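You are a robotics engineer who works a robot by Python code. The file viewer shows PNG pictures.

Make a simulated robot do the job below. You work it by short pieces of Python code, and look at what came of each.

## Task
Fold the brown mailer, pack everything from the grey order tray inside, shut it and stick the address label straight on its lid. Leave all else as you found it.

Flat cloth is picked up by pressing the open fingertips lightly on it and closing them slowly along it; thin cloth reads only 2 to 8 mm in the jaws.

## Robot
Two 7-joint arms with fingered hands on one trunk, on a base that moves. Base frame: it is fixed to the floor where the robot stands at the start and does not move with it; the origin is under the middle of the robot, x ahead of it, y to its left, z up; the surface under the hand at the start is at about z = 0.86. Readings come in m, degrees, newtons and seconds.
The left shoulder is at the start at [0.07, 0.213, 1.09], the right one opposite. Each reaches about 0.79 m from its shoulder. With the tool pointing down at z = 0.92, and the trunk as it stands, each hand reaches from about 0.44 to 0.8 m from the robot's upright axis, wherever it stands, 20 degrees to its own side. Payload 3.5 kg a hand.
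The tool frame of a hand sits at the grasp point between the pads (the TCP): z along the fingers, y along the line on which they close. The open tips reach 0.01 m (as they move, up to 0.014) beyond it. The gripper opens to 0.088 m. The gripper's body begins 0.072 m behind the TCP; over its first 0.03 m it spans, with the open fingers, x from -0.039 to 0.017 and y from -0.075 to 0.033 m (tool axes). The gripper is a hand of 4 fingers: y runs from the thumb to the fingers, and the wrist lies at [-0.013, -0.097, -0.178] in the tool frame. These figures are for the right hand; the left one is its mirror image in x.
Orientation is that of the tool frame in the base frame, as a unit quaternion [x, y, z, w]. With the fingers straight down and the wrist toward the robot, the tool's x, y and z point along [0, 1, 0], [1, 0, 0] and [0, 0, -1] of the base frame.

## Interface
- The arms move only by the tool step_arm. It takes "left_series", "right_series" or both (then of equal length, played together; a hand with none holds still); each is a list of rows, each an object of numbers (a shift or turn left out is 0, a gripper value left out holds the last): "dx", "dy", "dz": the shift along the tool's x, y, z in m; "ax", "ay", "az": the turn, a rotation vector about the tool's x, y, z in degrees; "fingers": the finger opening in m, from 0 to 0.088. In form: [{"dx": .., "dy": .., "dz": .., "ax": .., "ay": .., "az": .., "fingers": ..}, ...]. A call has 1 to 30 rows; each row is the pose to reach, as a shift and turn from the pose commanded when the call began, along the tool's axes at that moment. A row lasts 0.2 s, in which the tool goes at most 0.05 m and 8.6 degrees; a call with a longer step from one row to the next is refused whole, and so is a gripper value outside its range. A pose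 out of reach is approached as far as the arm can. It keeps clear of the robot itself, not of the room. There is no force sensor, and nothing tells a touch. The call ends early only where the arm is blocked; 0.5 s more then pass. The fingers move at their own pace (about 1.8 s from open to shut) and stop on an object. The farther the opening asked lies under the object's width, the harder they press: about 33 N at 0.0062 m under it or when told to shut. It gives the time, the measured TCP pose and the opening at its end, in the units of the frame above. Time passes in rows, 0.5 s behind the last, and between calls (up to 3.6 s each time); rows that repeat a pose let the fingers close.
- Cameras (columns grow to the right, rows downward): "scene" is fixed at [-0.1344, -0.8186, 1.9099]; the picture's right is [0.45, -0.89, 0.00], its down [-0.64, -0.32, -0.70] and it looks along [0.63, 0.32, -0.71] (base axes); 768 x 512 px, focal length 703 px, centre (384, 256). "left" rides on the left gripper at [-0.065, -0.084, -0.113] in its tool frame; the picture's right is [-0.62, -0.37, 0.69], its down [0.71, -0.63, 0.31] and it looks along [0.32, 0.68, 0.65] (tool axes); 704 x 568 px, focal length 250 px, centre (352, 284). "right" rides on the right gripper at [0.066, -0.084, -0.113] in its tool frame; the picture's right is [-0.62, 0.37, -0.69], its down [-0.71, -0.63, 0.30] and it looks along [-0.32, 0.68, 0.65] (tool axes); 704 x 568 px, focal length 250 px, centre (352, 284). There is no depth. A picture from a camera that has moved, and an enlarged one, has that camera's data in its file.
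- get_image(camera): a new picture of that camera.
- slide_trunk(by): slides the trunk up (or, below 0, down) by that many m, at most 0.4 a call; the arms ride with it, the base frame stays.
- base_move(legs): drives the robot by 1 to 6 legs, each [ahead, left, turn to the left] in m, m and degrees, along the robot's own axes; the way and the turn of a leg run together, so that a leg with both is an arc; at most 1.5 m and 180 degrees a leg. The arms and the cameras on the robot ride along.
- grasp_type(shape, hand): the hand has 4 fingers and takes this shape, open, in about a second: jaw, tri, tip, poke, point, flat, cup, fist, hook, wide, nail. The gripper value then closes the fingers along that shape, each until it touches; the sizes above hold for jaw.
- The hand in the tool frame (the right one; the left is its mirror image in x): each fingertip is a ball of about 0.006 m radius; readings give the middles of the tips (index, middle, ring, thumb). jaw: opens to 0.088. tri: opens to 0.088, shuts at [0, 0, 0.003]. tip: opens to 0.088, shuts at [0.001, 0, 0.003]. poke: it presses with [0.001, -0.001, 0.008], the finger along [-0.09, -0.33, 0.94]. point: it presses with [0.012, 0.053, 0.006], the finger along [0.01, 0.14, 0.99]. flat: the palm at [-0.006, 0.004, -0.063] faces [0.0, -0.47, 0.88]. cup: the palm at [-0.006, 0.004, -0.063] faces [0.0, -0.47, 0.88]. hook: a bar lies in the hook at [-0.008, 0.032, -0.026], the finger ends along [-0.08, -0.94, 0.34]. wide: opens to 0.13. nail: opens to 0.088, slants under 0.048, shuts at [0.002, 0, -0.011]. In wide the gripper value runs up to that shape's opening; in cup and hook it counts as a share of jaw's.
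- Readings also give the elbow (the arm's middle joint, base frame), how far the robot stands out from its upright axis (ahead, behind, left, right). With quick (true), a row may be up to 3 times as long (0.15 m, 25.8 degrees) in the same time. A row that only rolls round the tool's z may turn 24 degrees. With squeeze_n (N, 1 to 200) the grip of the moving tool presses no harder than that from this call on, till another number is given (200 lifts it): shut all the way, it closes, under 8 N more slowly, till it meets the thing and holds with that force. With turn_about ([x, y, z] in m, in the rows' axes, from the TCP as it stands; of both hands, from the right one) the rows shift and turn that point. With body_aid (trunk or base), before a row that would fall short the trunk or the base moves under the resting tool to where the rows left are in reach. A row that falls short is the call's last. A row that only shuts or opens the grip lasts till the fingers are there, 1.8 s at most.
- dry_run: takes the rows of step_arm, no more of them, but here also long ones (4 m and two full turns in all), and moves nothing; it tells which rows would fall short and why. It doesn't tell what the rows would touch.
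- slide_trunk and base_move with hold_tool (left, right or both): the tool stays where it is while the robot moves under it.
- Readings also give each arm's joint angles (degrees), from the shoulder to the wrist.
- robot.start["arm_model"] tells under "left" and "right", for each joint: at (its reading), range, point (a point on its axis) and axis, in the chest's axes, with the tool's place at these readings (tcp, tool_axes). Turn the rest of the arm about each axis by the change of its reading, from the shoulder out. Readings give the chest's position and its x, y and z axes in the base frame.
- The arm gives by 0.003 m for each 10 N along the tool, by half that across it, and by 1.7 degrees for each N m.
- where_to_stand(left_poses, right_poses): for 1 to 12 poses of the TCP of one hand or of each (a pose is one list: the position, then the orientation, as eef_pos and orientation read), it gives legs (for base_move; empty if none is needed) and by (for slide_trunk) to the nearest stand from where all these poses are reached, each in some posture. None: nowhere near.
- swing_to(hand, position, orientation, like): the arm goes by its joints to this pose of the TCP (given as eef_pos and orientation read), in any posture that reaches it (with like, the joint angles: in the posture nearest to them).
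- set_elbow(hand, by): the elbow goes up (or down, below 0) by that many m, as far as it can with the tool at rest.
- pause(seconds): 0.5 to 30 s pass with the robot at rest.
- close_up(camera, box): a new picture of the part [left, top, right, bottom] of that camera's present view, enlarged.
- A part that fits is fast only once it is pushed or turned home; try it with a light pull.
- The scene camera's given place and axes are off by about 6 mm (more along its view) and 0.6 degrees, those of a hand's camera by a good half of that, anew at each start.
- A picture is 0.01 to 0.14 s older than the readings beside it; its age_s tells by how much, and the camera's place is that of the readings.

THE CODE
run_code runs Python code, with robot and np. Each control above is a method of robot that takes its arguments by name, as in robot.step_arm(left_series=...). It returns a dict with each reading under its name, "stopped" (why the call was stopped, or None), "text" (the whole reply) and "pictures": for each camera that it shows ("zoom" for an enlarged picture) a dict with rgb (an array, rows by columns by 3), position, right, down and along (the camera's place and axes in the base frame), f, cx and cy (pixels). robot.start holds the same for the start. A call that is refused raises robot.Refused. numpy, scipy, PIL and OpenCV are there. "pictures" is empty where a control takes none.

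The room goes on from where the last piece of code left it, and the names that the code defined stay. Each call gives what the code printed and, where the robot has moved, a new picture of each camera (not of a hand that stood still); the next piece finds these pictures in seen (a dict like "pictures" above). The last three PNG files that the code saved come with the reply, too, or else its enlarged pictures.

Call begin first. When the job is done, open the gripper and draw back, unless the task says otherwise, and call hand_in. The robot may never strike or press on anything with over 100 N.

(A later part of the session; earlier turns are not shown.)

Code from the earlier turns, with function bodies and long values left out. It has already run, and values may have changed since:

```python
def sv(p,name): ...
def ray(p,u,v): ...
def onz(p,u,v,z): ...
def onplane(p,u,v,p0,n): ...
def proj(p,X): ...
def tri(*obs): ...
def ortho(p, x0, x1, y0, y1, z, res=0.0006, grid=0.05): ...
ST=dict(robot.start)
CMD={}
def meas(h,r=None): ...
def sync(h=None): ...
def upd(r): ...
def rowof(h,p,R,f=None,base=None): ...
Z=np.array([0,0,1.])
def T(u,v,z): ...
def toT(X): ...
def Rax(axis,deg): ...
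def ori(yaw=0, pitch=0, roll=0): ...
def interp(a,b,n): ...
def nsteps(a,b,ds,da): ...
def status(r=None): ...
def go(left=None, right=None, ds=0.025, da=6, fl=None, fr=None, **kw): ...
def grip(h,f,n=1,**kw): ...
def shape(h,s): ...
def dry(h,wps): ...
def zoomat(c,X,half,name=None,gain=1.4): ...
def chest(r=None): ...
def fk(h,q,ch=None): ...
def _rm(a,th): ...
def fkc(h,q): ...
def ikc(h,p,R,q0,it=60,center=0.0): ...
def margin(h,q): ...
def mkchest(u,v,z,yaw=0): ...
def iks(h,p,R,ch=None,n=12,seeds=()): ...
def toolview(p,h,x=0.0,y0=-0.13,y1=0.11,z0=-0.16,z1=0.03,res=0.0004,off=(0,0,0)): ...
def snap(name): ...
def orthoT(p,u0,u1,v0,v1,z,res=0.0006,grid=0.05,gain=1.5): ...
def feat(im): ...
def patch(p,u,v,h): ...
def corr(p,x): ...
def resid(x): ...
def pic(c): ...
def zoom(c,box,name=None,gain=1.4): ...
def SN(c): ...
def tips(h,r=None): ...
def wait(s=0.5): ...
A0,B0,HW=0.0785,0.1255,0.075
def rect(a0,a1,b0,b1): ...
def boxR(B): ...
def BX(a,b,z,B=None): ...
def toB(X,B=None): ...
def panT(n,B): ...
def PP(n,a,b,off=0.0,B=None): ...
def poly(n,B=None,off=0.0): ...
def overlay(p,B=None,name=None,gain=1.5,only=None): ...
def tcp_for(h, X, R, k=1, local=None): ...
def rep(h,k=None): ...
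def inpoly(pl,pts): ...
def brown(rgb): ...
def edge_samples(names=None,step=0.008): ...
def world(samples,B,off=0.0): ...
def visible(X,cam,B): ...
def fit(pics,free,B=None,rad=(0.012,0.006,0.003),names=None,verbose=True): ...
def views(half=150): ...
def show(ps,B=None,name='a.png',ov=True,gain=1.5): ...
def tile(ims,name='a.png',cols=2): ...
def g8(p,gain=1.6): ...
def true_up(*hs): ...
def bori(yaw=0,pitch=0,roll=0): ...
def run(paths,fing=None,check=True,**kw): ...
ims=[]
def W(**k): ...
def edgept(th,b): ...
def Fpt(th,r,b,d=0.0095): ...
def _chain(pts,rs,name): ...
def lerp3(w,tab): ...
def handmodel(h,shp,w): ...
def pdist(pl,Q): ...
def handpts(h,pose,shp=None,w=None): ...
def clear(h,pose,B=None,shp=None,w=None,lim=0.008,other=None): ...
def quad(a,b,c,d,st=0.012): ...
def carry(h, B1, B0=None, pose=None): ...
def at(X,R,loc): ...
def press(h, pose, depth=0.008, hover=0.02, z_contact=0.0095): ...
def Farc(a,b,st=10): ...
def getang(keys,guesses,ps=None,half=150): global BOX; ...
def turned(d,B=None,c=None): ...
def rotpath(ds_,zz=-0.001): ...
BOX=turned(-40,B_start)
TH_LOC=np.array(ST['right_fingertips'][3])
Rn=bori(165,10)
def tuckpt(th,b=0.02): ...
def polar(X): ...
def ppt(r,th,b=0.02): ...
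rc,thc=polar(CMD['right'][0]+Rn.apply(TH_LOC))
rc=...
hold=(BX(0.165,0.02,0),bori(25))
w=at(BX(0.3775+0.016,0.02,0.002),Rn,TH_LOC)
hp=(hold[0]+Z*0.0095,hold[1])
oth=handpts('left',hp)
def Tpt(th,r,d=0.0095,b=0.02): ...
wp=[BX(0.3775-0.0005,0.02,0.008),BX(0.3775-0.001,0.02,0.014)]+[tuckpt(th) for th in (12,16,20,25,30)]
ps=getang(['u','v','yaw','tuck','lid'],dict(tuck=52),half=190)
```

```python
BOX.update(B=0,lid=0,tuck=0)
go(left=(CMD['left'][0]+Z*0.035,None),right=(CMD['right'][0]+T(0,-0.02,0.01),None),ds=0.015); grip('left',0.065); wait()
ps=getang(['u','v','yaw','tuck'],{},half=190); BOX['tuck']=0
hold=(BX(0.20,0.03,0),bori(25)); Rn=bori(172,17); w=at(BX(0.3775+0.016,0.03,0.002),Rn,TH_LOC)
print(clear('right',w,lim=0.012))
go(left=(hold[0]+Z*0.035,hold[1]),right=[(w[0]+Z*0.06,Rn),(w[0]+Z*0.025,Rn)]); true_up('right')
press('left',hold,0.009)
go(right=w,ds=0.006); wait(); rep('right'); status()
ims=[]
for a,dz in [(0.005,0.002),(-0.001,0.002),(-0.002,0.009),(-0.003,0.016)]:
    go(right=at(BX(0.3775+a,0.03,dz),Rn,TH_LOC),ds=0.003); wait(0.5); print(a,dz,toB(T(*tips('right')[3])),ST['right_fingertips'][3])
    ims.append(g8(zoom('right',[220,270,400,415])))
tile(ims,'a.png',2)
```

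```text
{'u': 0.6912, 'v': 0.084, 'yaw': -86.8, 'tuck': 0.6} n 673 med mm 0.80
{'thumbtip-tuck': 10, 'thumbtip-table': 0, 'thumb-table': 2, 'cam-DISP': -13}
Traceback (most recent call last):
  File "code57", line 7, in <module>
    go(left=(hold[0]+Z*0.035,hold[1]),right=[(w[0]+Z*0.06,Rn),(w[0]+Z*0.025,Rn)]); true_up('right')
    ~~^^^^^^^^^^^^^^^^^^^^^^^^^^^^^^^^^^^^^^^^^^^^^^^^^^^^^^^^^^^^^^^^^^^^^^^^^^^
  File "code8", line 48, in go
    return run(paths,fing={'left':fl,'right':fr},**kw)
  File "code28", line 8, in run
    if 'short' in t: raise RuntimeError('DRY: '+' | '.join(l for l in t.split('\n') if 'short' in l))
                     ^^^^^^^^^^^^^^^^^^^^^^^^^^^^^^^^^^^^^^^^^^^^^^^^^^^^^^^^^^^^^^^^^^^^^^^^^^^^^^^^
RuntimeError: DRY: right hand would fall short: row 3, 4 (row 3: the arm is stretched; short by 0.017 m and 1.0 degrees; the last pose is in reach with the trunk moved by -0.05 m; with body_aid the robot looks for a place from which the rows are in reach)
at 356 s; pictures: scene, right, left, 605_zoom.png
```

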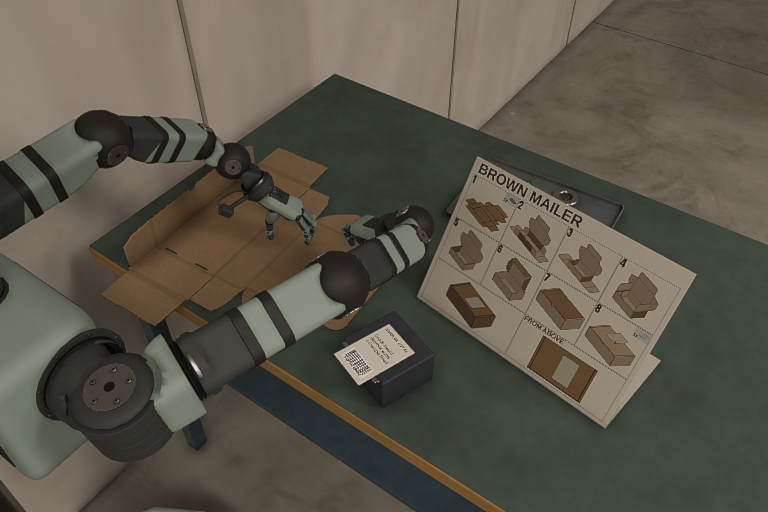

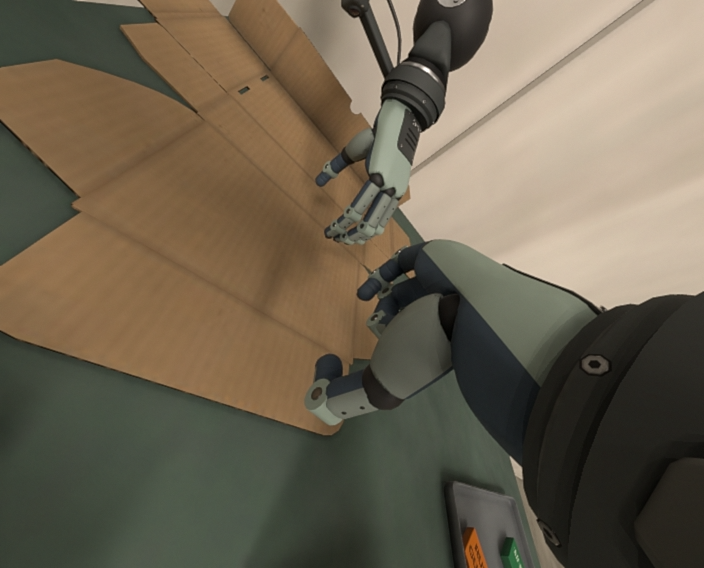

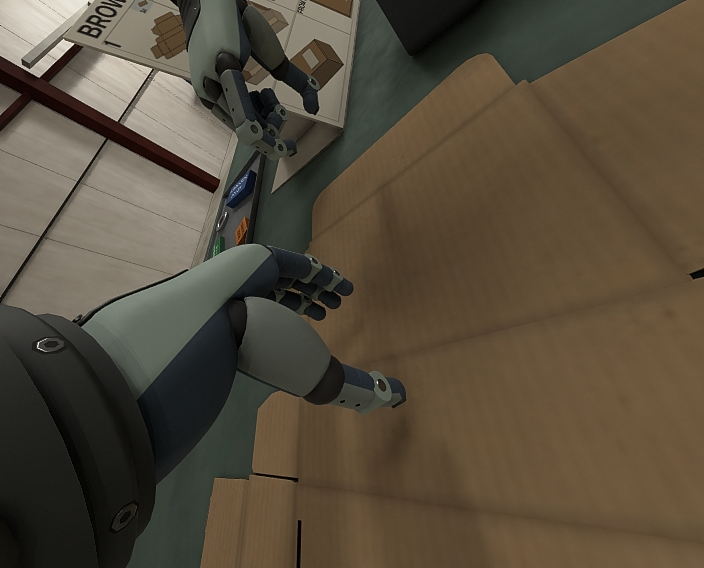

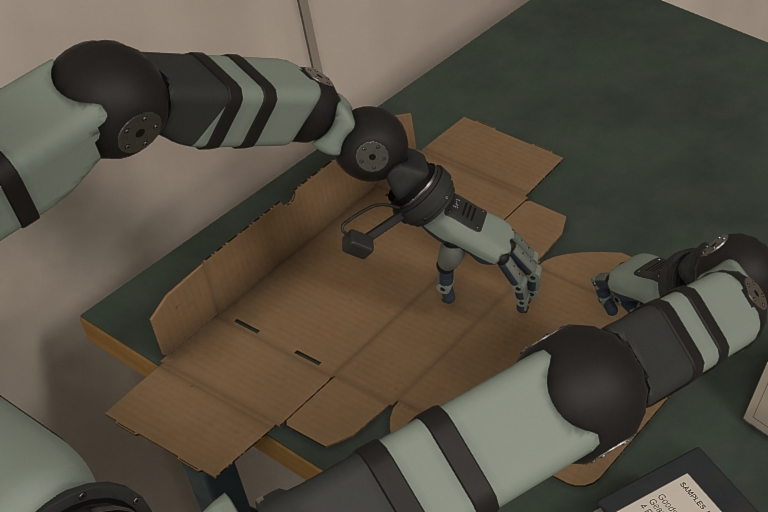

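```python
r=upd(robot.base_move(legs=[[0.04,0,0]],hold_tool='both')); sync(); print(r['robot x, y, heading'],r['stopped'])
grip('right',0.037); wait(); TH_LOC=np.array(ST['right_fingertips'][3]); print(ST['right_fingertips'])
Rn=bori(172,9); w=at(BX(0.3775+0.016,0.03,0.002),Rn,TH_LOC)
print(clear('right',w,lim=0.012))
go(left=(hold[0]+Z*0.035,hold[1]),right=[(w[0]+Z*0.06,Rn),(w[0]+Z*0.025,Rn)]); true_up('right')
press('left',hold,0.009)
go(right=w,ds=0.006); wait(); rep('right'); status()
ims=[]
for a,dz in [(0.005,0.002),(-0.001,0.002),(-0.002,0.009),(-0.003,0.016)]:
    go(right=at(BX(0.3775+a,0.03,dz),Rn,TH_LOC),ds=0.003); wait(0.5); print(a,dz,toB(T(*tips('right')[3])),ST['right_fingertips'][3])
    ims.append(g8(zoom('right',[220,270,400,415])))
tile(ims,'a.png',2)
zoomat('left',BX(0.3775,0.03,0.01),50,'b.png',1.8)
```

```text
[0.1243, -0.1394, -8.9] None
[[0.0013, 0.0247, -0.0108], [-0.0073, -0.0024, -0.0399], [-0.0206, -0.0059, -0.0452], [0.0019, -0.0249, -0.0121]]
{'thumbtip-tuck': 11, 'idxtip-tuck': 2, 'idx-tuck': 10, 'thumbtip-table': -2, 'idxtip-table': 5, 'thumb-table': 2, 'cam-DISP': -5}
l cmd [ 0.7325 -0.114   0.8635] err [ 0.9 -0.5  8.6] idx [ 0.7467 -0.1483  0.8678] mid [ 0.7582 -0.1417  0.8702] thumb [ 0.715  -0.0807  0.8685] w 0.0629
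r cmd [ 0.7475 -0.2809  0.8569] err [-2.6  0.2  2. ] idx [ 0.7453 -0.2579  0.8733] mid [ 0.7514 -0.2896  0.898 ] thumb [ 0.7409 -0.307   0.8672] w 0.0379
L T [ 0.7337 -0.1149  0.8717] err [ 1.2 -0.9  8.2] deg 0.7 w 0.0611 q [105.3, -12.9, -5.8, 64.3, -36.3, -9.6, -32.5] elb [0.5  0.03 1.25]
R T [ 0.7449 -0.2808  0.8589] err [-2.7  0.1  1.9] deg 0.6 w 0.0379 q [86.5, 20.4, 32.9, 39.6, -23.2, -57.4, -86.2] elb [ 0.49 -0.42  1.16]
0.005 0.002 [0.3819 0.0301 0.0039] [-0.0003, -0.0244, -0.0116]
-0.001 0.002 [0.3816 0.0283 0.0021] [0.0011, -0.027, -0.0104]
-0.002 0.009 [0.3816 0.0286 0.0075] [0.0021, -0.0248, -0.0103]
-0.003 0.016 [0.3818 0.0307 0.0172] [0.0024, -0.0246, -0.012]
at 375 s; pictures: scene, right, left, a.png, b.png
```

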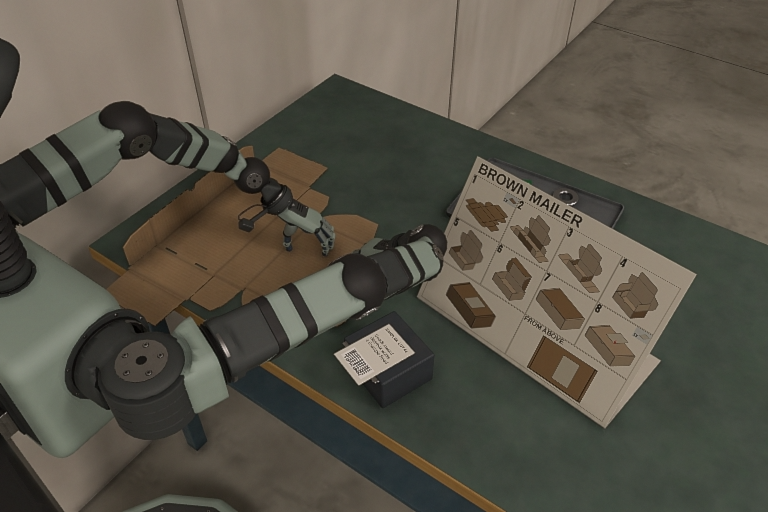

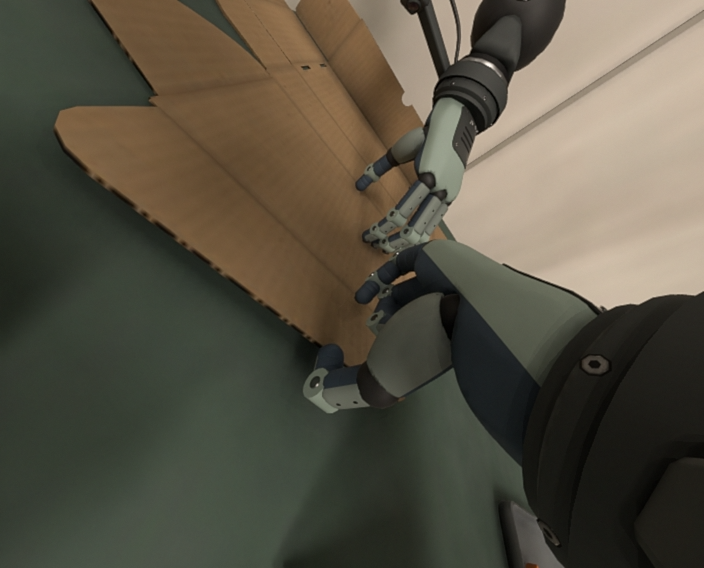

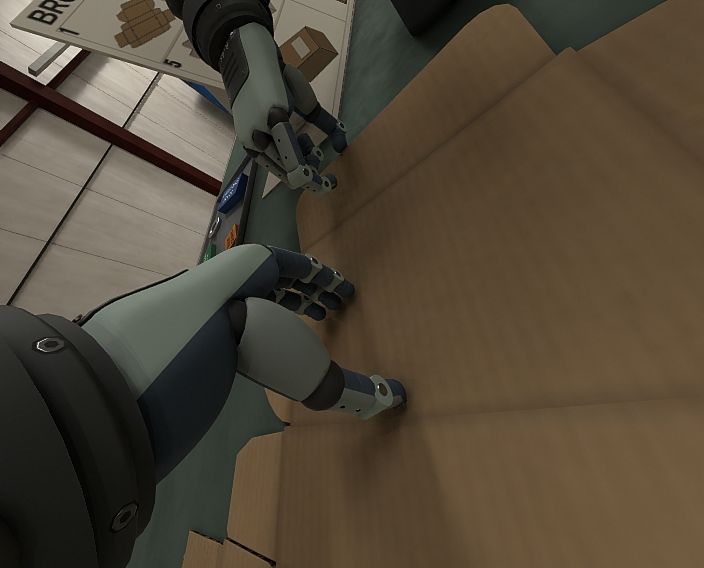

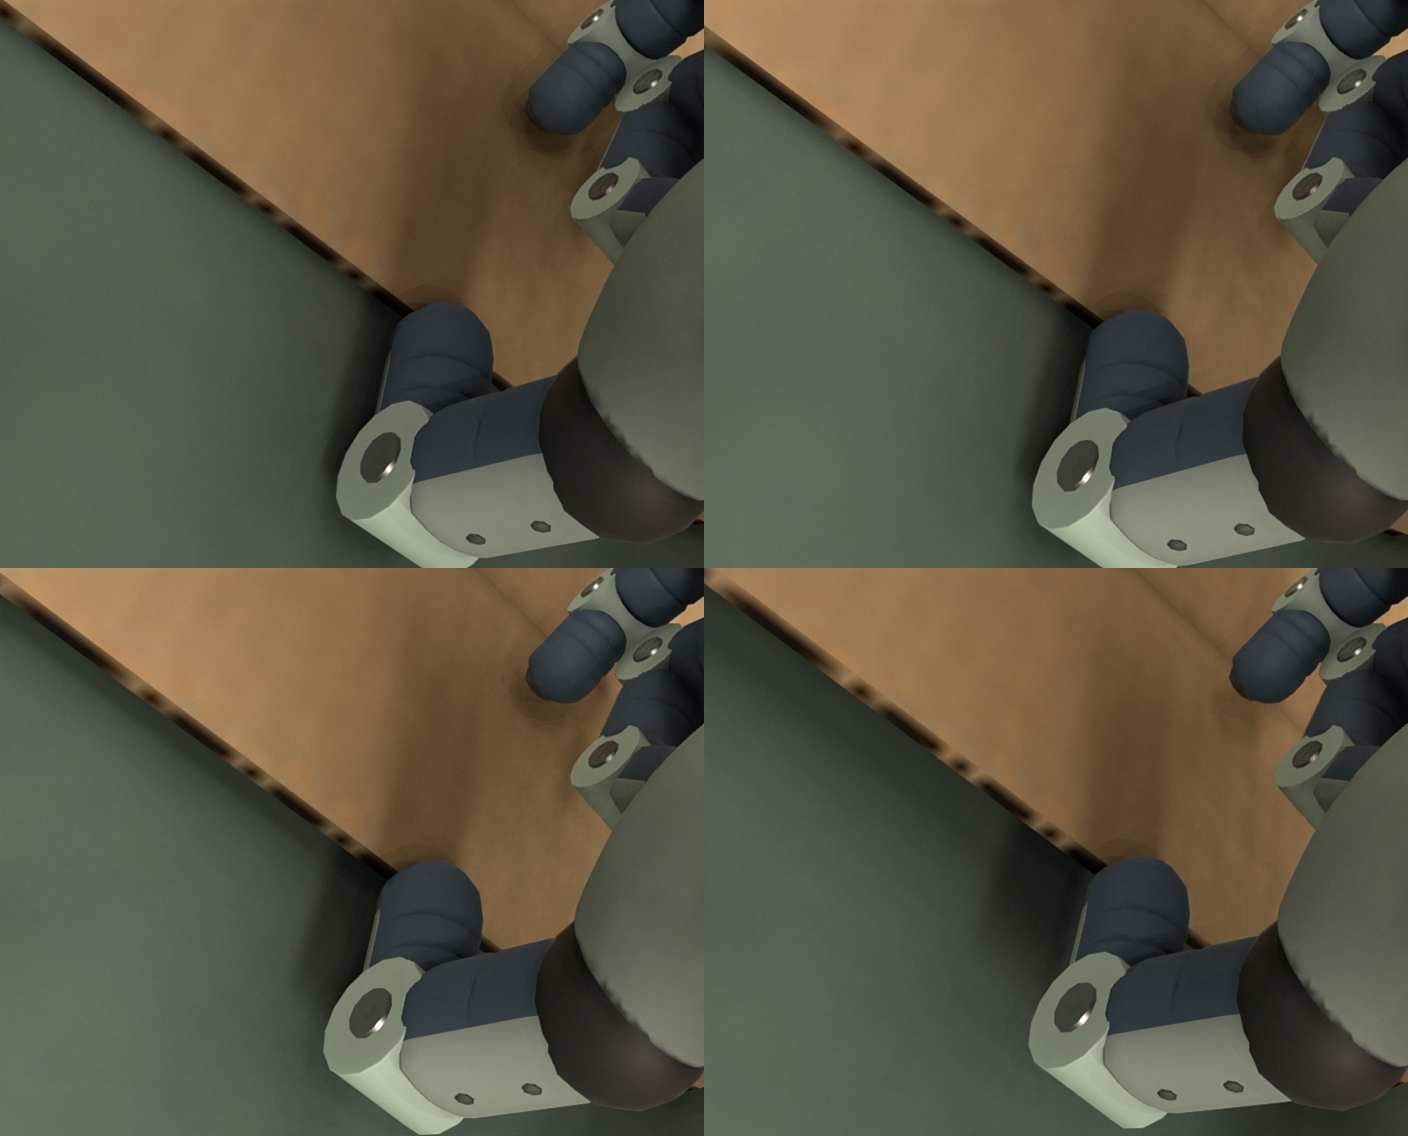

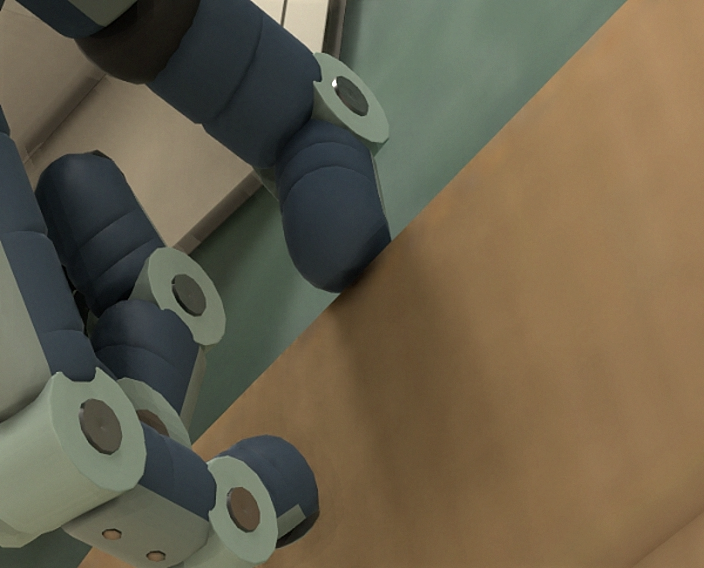

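```python
def tuckpt(th,b=0.03,pre=0.0055): return PP('tuck',0.3775-pre,b,-0.0013,W(tuck=th))+boxR(BOX).apply([0.0045,0,0.0052])
ims=[]
for ths in [(15,20),(25,30),(35,40),(45,50,55)]:
    go(right=[at(tuckpt(th),Rn,TH_LOC) for th in ths],ds=0.004); wait(); print(ths[-1],toB(T(*tips('right')[3])),toB(tuckpt(ths[-1])))
    ims.append(g8(zoom('right',[120,170,420,415])))
tile(ims,'a.png',2)
```

```text
20 [0.3779 0.0268 0.0263] [0.3726 0.03   0.0258]
30 [0.367  0.0284 0.0377] [0.3679 0.03   0.0359]
40 [0.3585 0.0287 0.0454] [0.3615 0.03   0.045 ]
55 [0.3495 0.0298 0.056 ] [0.3492 0.03   0.0563]
at 383 s; pictures: scene, right, a.png
```

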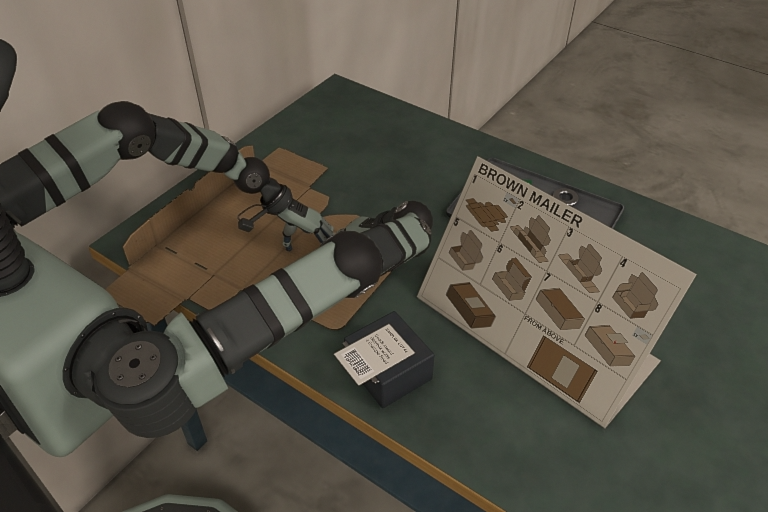

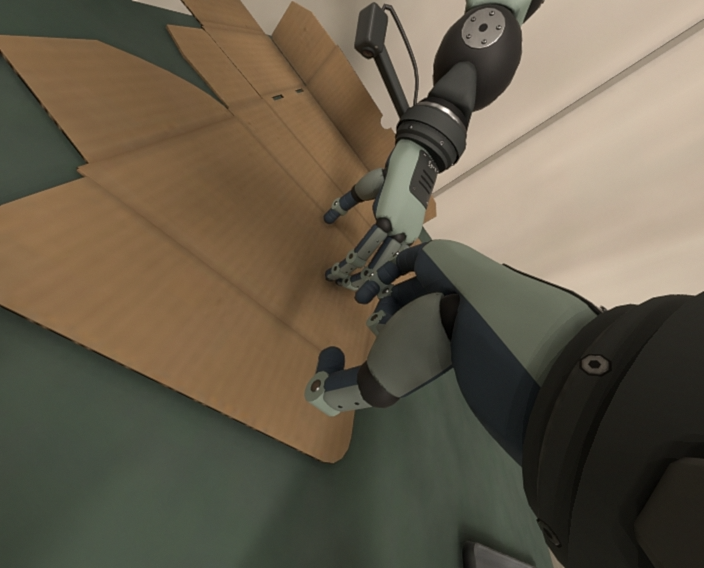

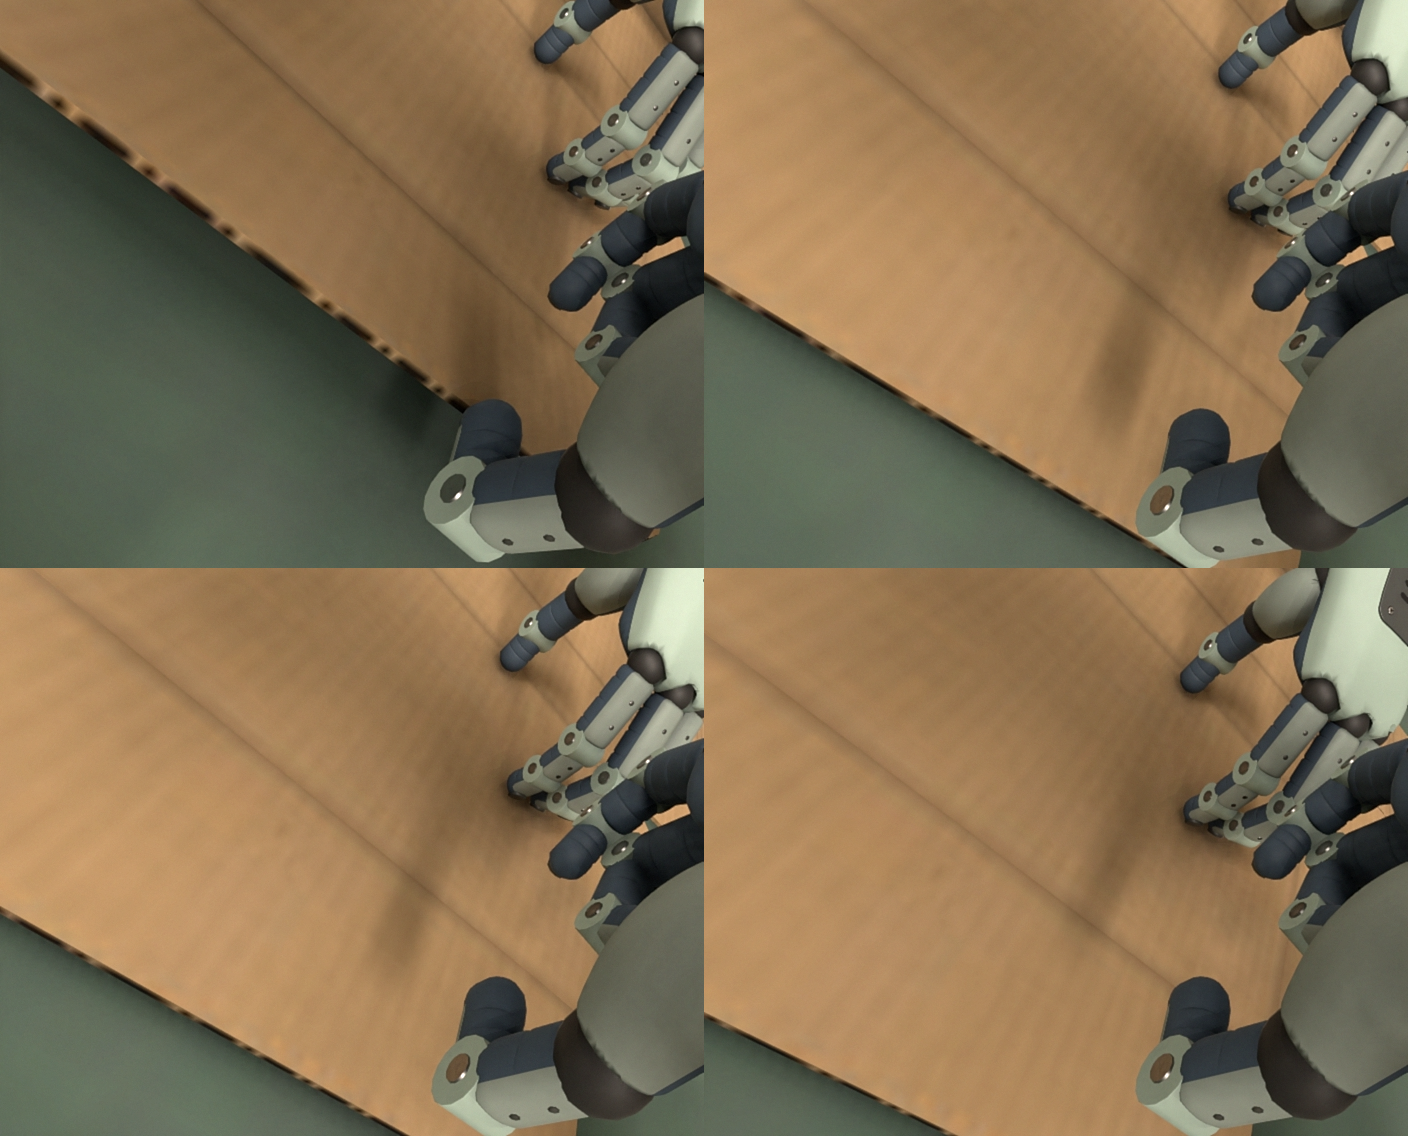

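```python
go(right=(CMD['right'][0]+T(0,-0.035,-0.01),None),ds=0.015); grip('right',0.045); wait(); TH_LOC=np.array([0.0002,-0.0286,-0.0109])
Rn=bori(182,10); w=at(BX(0.3775+0.016,0.03,-0.001),Rn,TH_LOC)
print(clear('right',w,lim=0.012))
go(right=(w[0]+Z*0.025,Rn)); true_up('right'); go(right=w,ds=0.006); wait(); rep('right')
ims=[]
for a,dz in [(0.005,-0.001),(0.000,-0.001),(-0.001,0.003),(-0.0005,0.008),(-0.001,0.014),(-0.002,0.02)]:
    go(right=at(BX(0.3775+a,0.03,dz),Rn,TH_LOC),ds=0.003); wait(0.5); print(a,dz,toB(T(*tips('right')[3])),ST['right_fingertips'][3])
ims.append(g8(zoom('right',[220,270,400,415]))); ims.append(g8(zoomat('left',T(*tips('right')[3]),30)))
go(right=[at(tuckpt(th,pre=0.004),Rn,TH_LOC) for th in (18,22)],ds=0.003); wait(); print(toB(T(*tips('right')[3])),toB(tuckpt(22,pre=0.004)))
ims.append(g8(zoom('right',[220,270,400,415]))); ims.append(g8(zoomat('left',T(*tips('right')[3]),30)))
tile(ims,'a.png',2)
```

```text
{'thumbtip-tuck': 10, 'idxtip-tuck': 2, 'idx-tuck': 11, 'thumbtip-table': -4, 'idxtip-table': 5, 'thumb-table': 0, 'cam-DISP': 1}
r cmd [ 0.7409 -0.2772  0.8562] err [0.6 0.4 4.3] idx [ 0.7393 -0.2519  0.8762] mid [ 0.7492 -0.2853  0.8995] thumb [ 0.7426 -0.307   0.8662] w 0.0445
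0.005 -0.001 [0.3858 0.0328 0.0032] [-0.0013, -0.0291, -0.011]
0.0 -0.001 [0.3801 0.0328 0.0023] [-0.0002, -0.0283, -0.0105]
-0.001 0.003 [0.3803 0.0326 0.0039] [0.0002, -0.0291, -0.0111]
-0.0005 0.008 [0.3806 0.0297 0.0055] [0.0004, -0.0289, -0.0109]
-0.001 0.014 [0.3798 0.0306 0.0115] [-0.0002, -0.0292, -0.0109]
-0.002 0.02 [0.3788 0.0295 0.0179] [-0.0002, -0.0292, -0.0109]
[0.3761 0.0303 0.0259] [0.3732 0.03   0.0284]
at 400 s; pictures: scene, right, a.png
```

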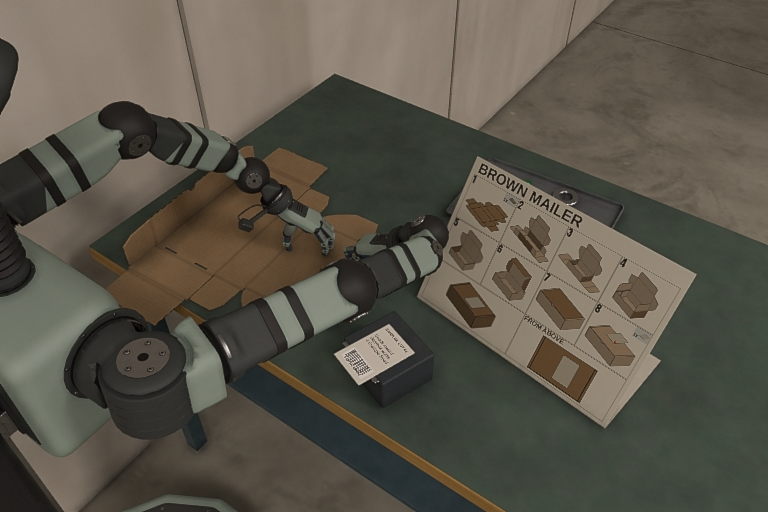

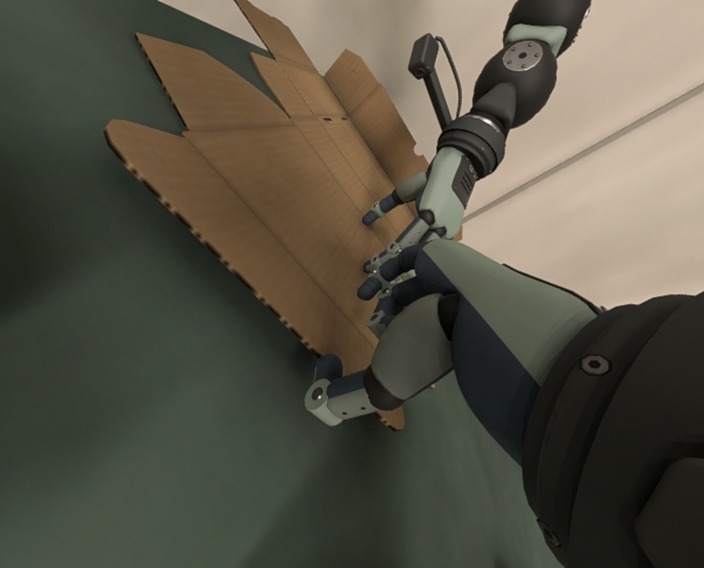

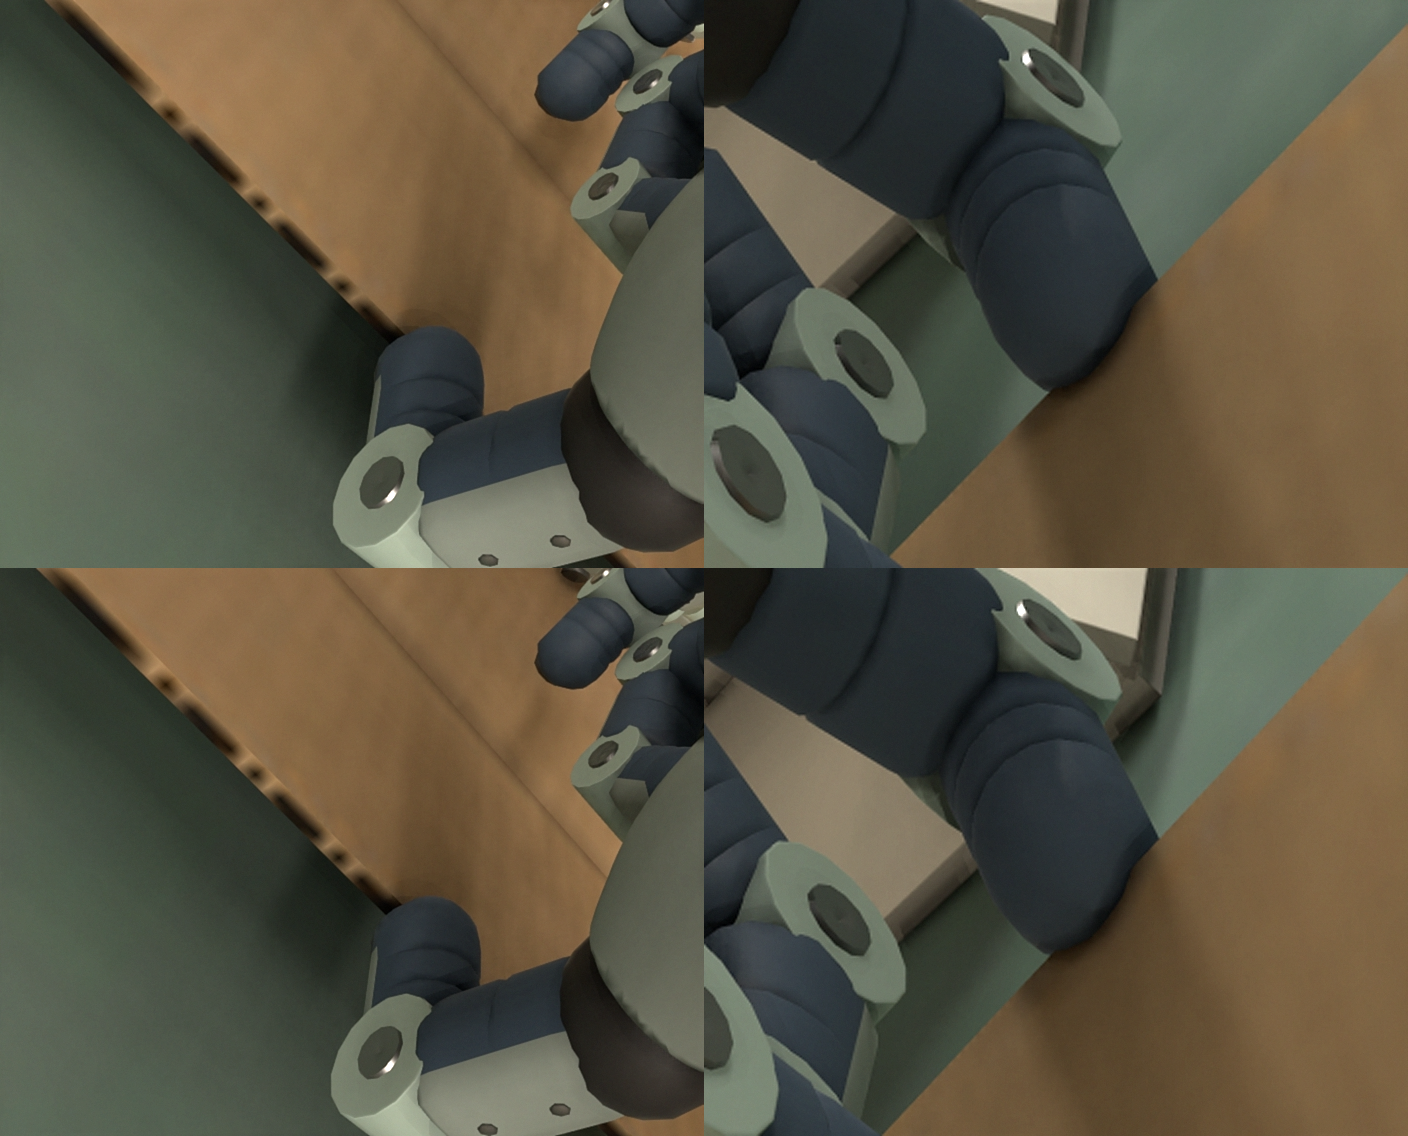

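```python
def tuckpt(th,b=0.03,pre=0.003): return PP('tuck',0.3775-pre,b,-0.0013,W(tuck=th))+boxR(BOX).apply([0.003,0,0.006])
ims=[]
for ths in [(26,30),(35,40),(45,50,55)]:
    go(right=[at(tuckpt(th),Rn,TH_LOC) for th in ths],ds=0.003); wait(); print(ths[-1],toB(T(*tips('right')[3])),toB(tuckpt(ths[-1])))
    ims.append(g8(zoom('right',[120,170,420,415])))
tile(ims,'a.png',2)
```

```text
30 [0.3726 0.0315 0.0345] [0.3686 0.03   0.0379]
40 [0.3656 0.0303 0.0438] [0.3619 0.03   0.0474]
55 [0.3529 0.0292 0.0573] [0.3491 0.03   0.0592]
at 405 s; pictures: scene, right, a.png
```

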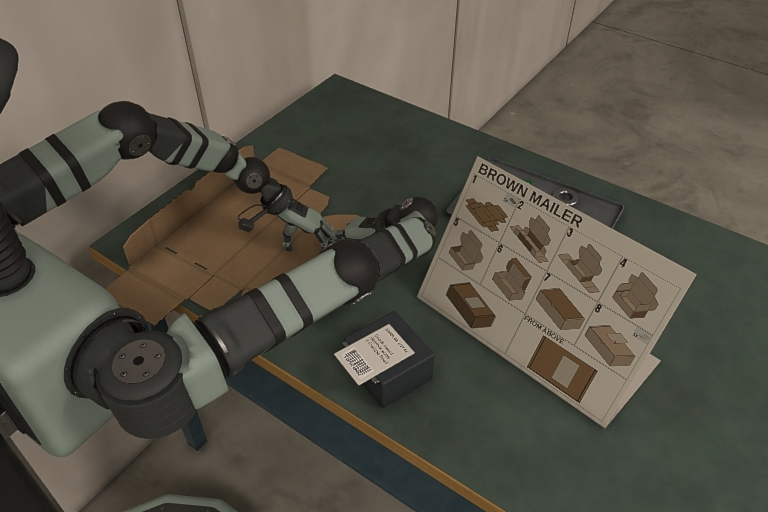

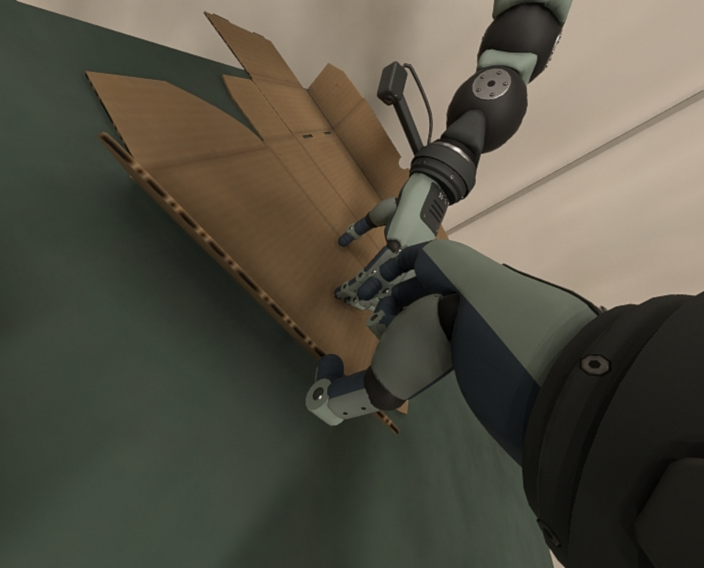

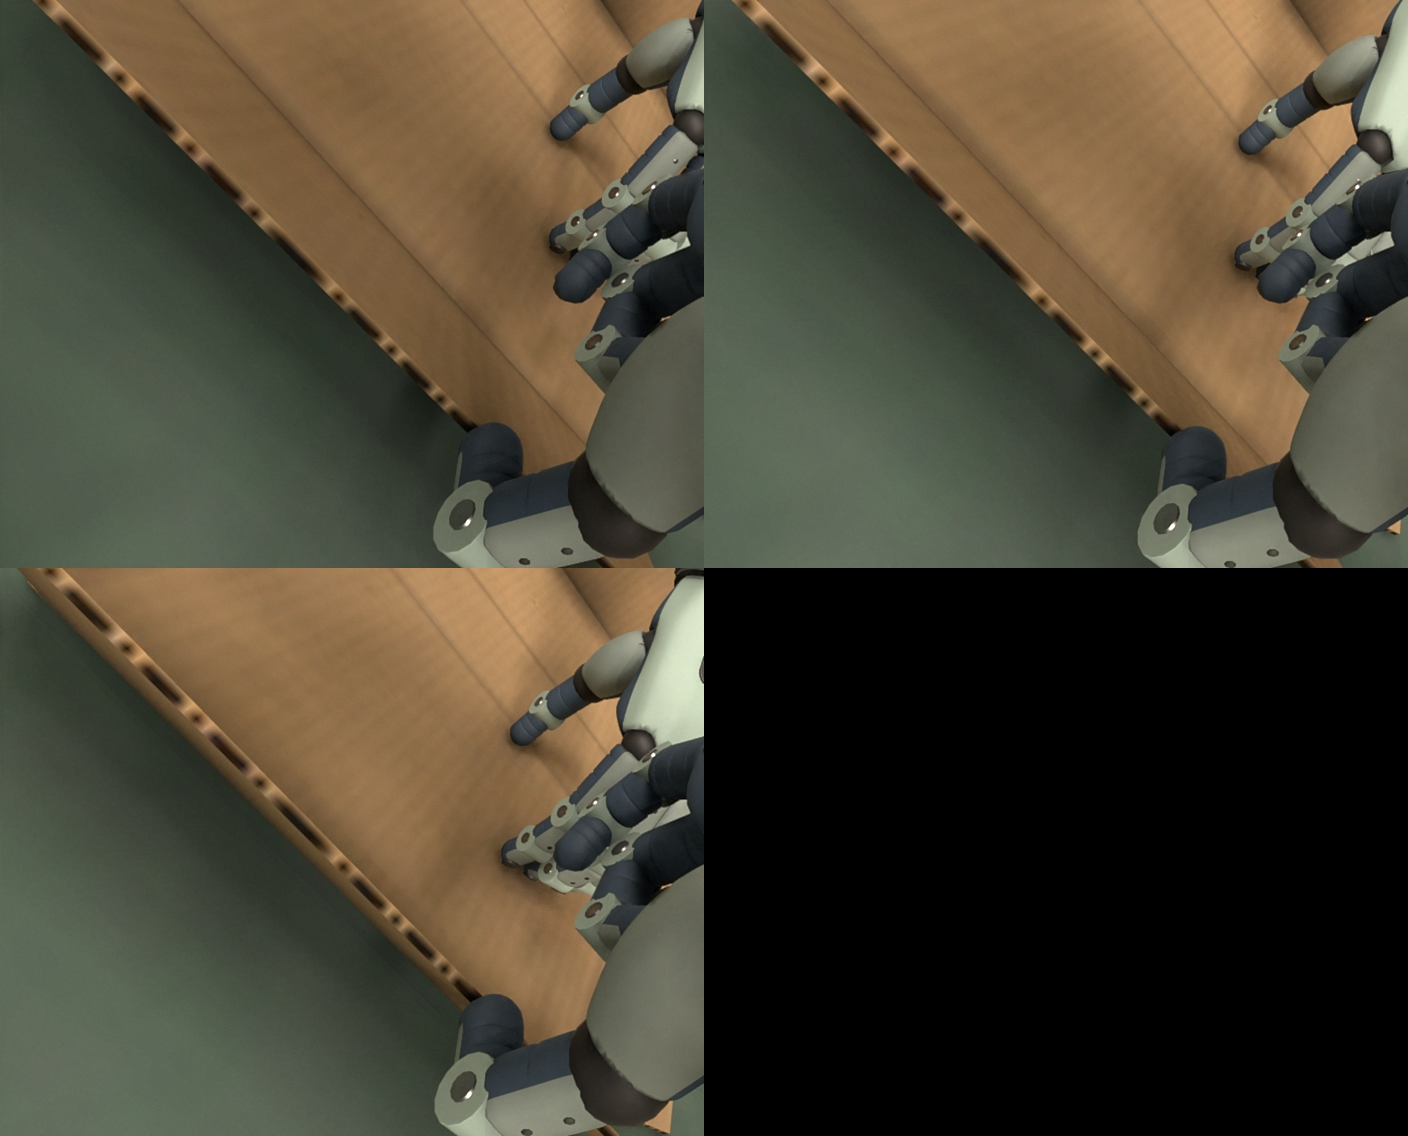

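```python
def Tpt(th,r,d=0.0092,b=0.03): return PP('tuck',0.308+r,b,-d,W(tuck=th))
oth=handpts('left',meas('left'))
wp=[at(Tpt(55,0.067),Rn,TH_LOC),at(Tpt(56,0.054),Rn,TH_LOC)]
print([clear('right',w,W(tuck=56),other=oth,lim=0.015) for w in wp])
go(right=wp,ds=0.004); wait(); print(toB(T(*tips('right')[3])),toB(Tpt(56,0.054)))
rows=[]
for k in np.linspace(0,1,9)[1:]:
    wd=0.045*(1-k); loc=np.array([0,np.interp(wd,[0,0.045],[-0.0069,-0.0286]),-0.011])
    p,R=at(Tpt(56+16*k,0.054),Rn,loc); rows.append((p,R,wd))
run({'right':rows+[rows[-1]]*3},squeeze_n=20); wait(); print(toB(T(*tips('right')[3])),toB(T(*tips('right')[0])),ST['right_gripper_width'])
ps=getang(['u','v','yaw','tuck','lid'],dict(tuck=72),half=190); show(ps)
```

```text
[{'thumbtip-tuck': 1}, {'thumbtip-tuck': 0, 'thumbbase-tuck': 8, 'thumb-tuck': 6}]
[0.3583 0.0287 0.0513] [0.3447 0.03   0.0391]
[0.3611 0.0307 0.0485] [0.3104 0.0305 0.0588] 0.0403
{'u': 0.6914, 'v': 0.0858, 'yaw': -87.1, 'tuck': 73.7, 'lid': -0.8} n 601 med mm 0.87
at 411 s; pictures: scene, right, a.png
```

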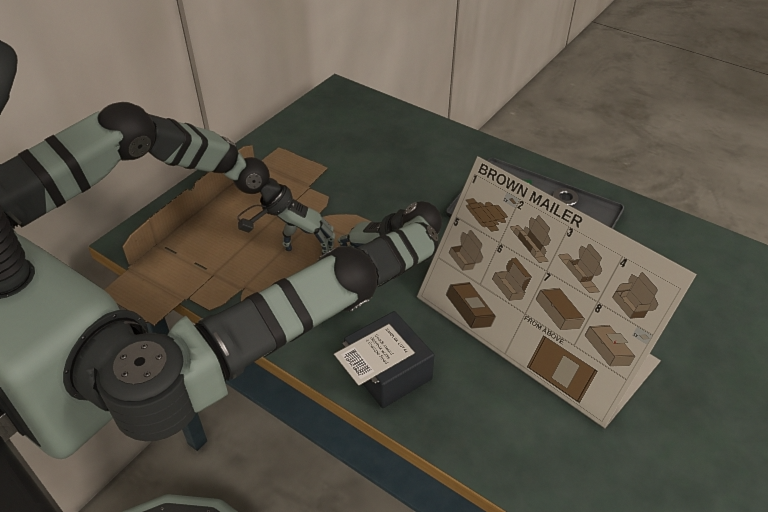

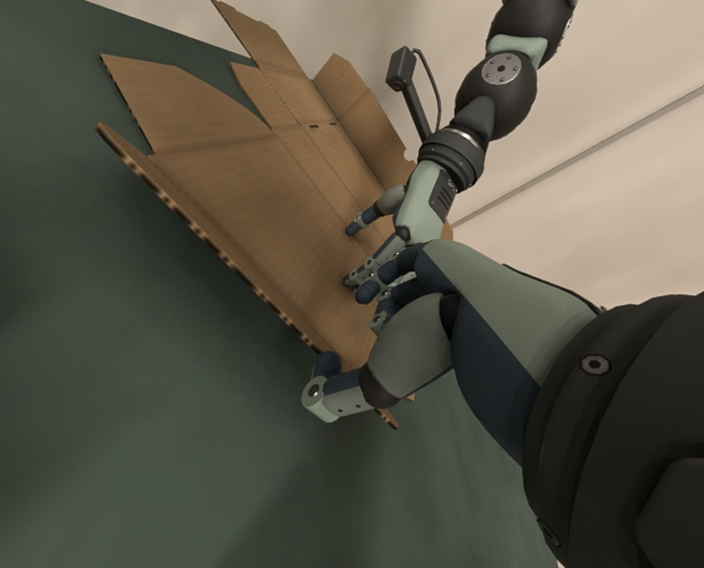

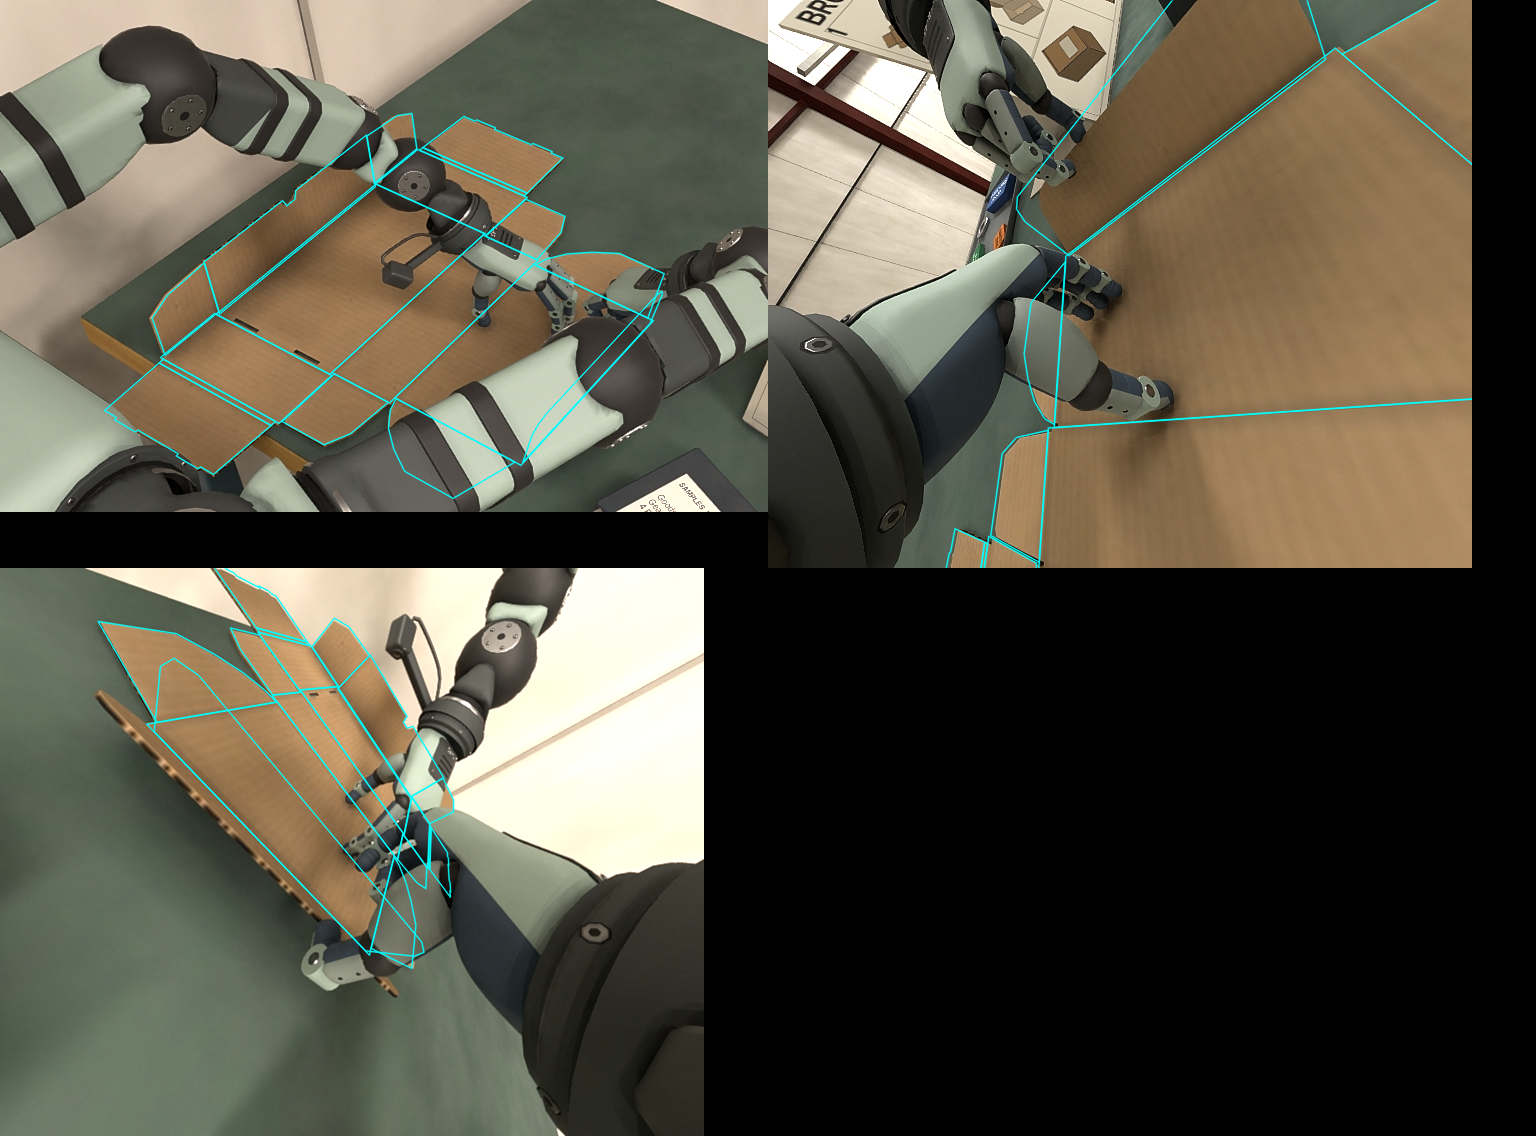

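```python
status()
p,R=at(tuckpt(46),Rn,TH_LOC)
pl=interp(CMD['right'],(p,R),5); run({'right':[(a,b,0.045) for a,b in pl]+[(p,R,0.045)]*3},squeeze_n=200); wait()
print(toB(T(*tips('right')[3])),toB(tuckpt(46)),ST['right_gripper_width']); status()
ps=getang(['u','v','yaw'],dict(tuck=45,lid=0),half=190)
oth=handpts('left',meas('left'))
for th in (60,70,80): print(th,clear('right',at(tuckpt(th),Rn,TH_LOC),W(tuck=th),other=oth,lim=0.02))
show(ps)
```

```text
L T [ 0.7335 -0.1159  0.8707] err [ 0.9 -2.   7.2] deg 1.1 w 0.0621 q [105.1, -12.5, -5.8, 64.3, -36.6, -9.4, -32.8] elb [0.5  0.03 1.25]
R T [ 0.7416 -0.2451  0.906 ] err [ 2.4 -7.8  5. ] deg 1.0 w 0.0403 q [90.5, 16.6, 33.2, 38.7, -25.7, -64.7, -84.3] elb [ 0.5  -0.41  1.18]
[0.3618 0.0314 0.0498] [0.3578 0.03   0.0498] 0.0443
L T [ 0.7338 -0.1147  0.8717] err [ 1.3 -0.7  8.2] deg 1.1 w 0.0621 q [105.4, -12.7, -5.8, 64.6, -36.5, -9.3, -32.7] elb [0.5  0.03 1.25]
R T [ 0.7377 -0.2438  0.9078] err [ 0.7 -3.8  0.7] deg 0.5 w 0.0443 q [91.7, 17.5, 32.5, 41.3, -26.7, -63.7, -84.2] elb [ 0.5  -0.41  1.18]
{'u': 0.692, 'v': 0.0865, 'yaw': -87.1} n 650 med mm 0.93
60 {'thumbtip-tuck': -2, 'thumb-tuck': 13}
70 {'thumbtip-tuck': -2, 'thumb-tuck': 13}
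80 {'thumbtip-tuck': -2, 'thumb-tuck': 13, 'idxtip-HAND': 17, 'idx-HAND': 16}
at 415 s; pictures: scene, right, a.png
```

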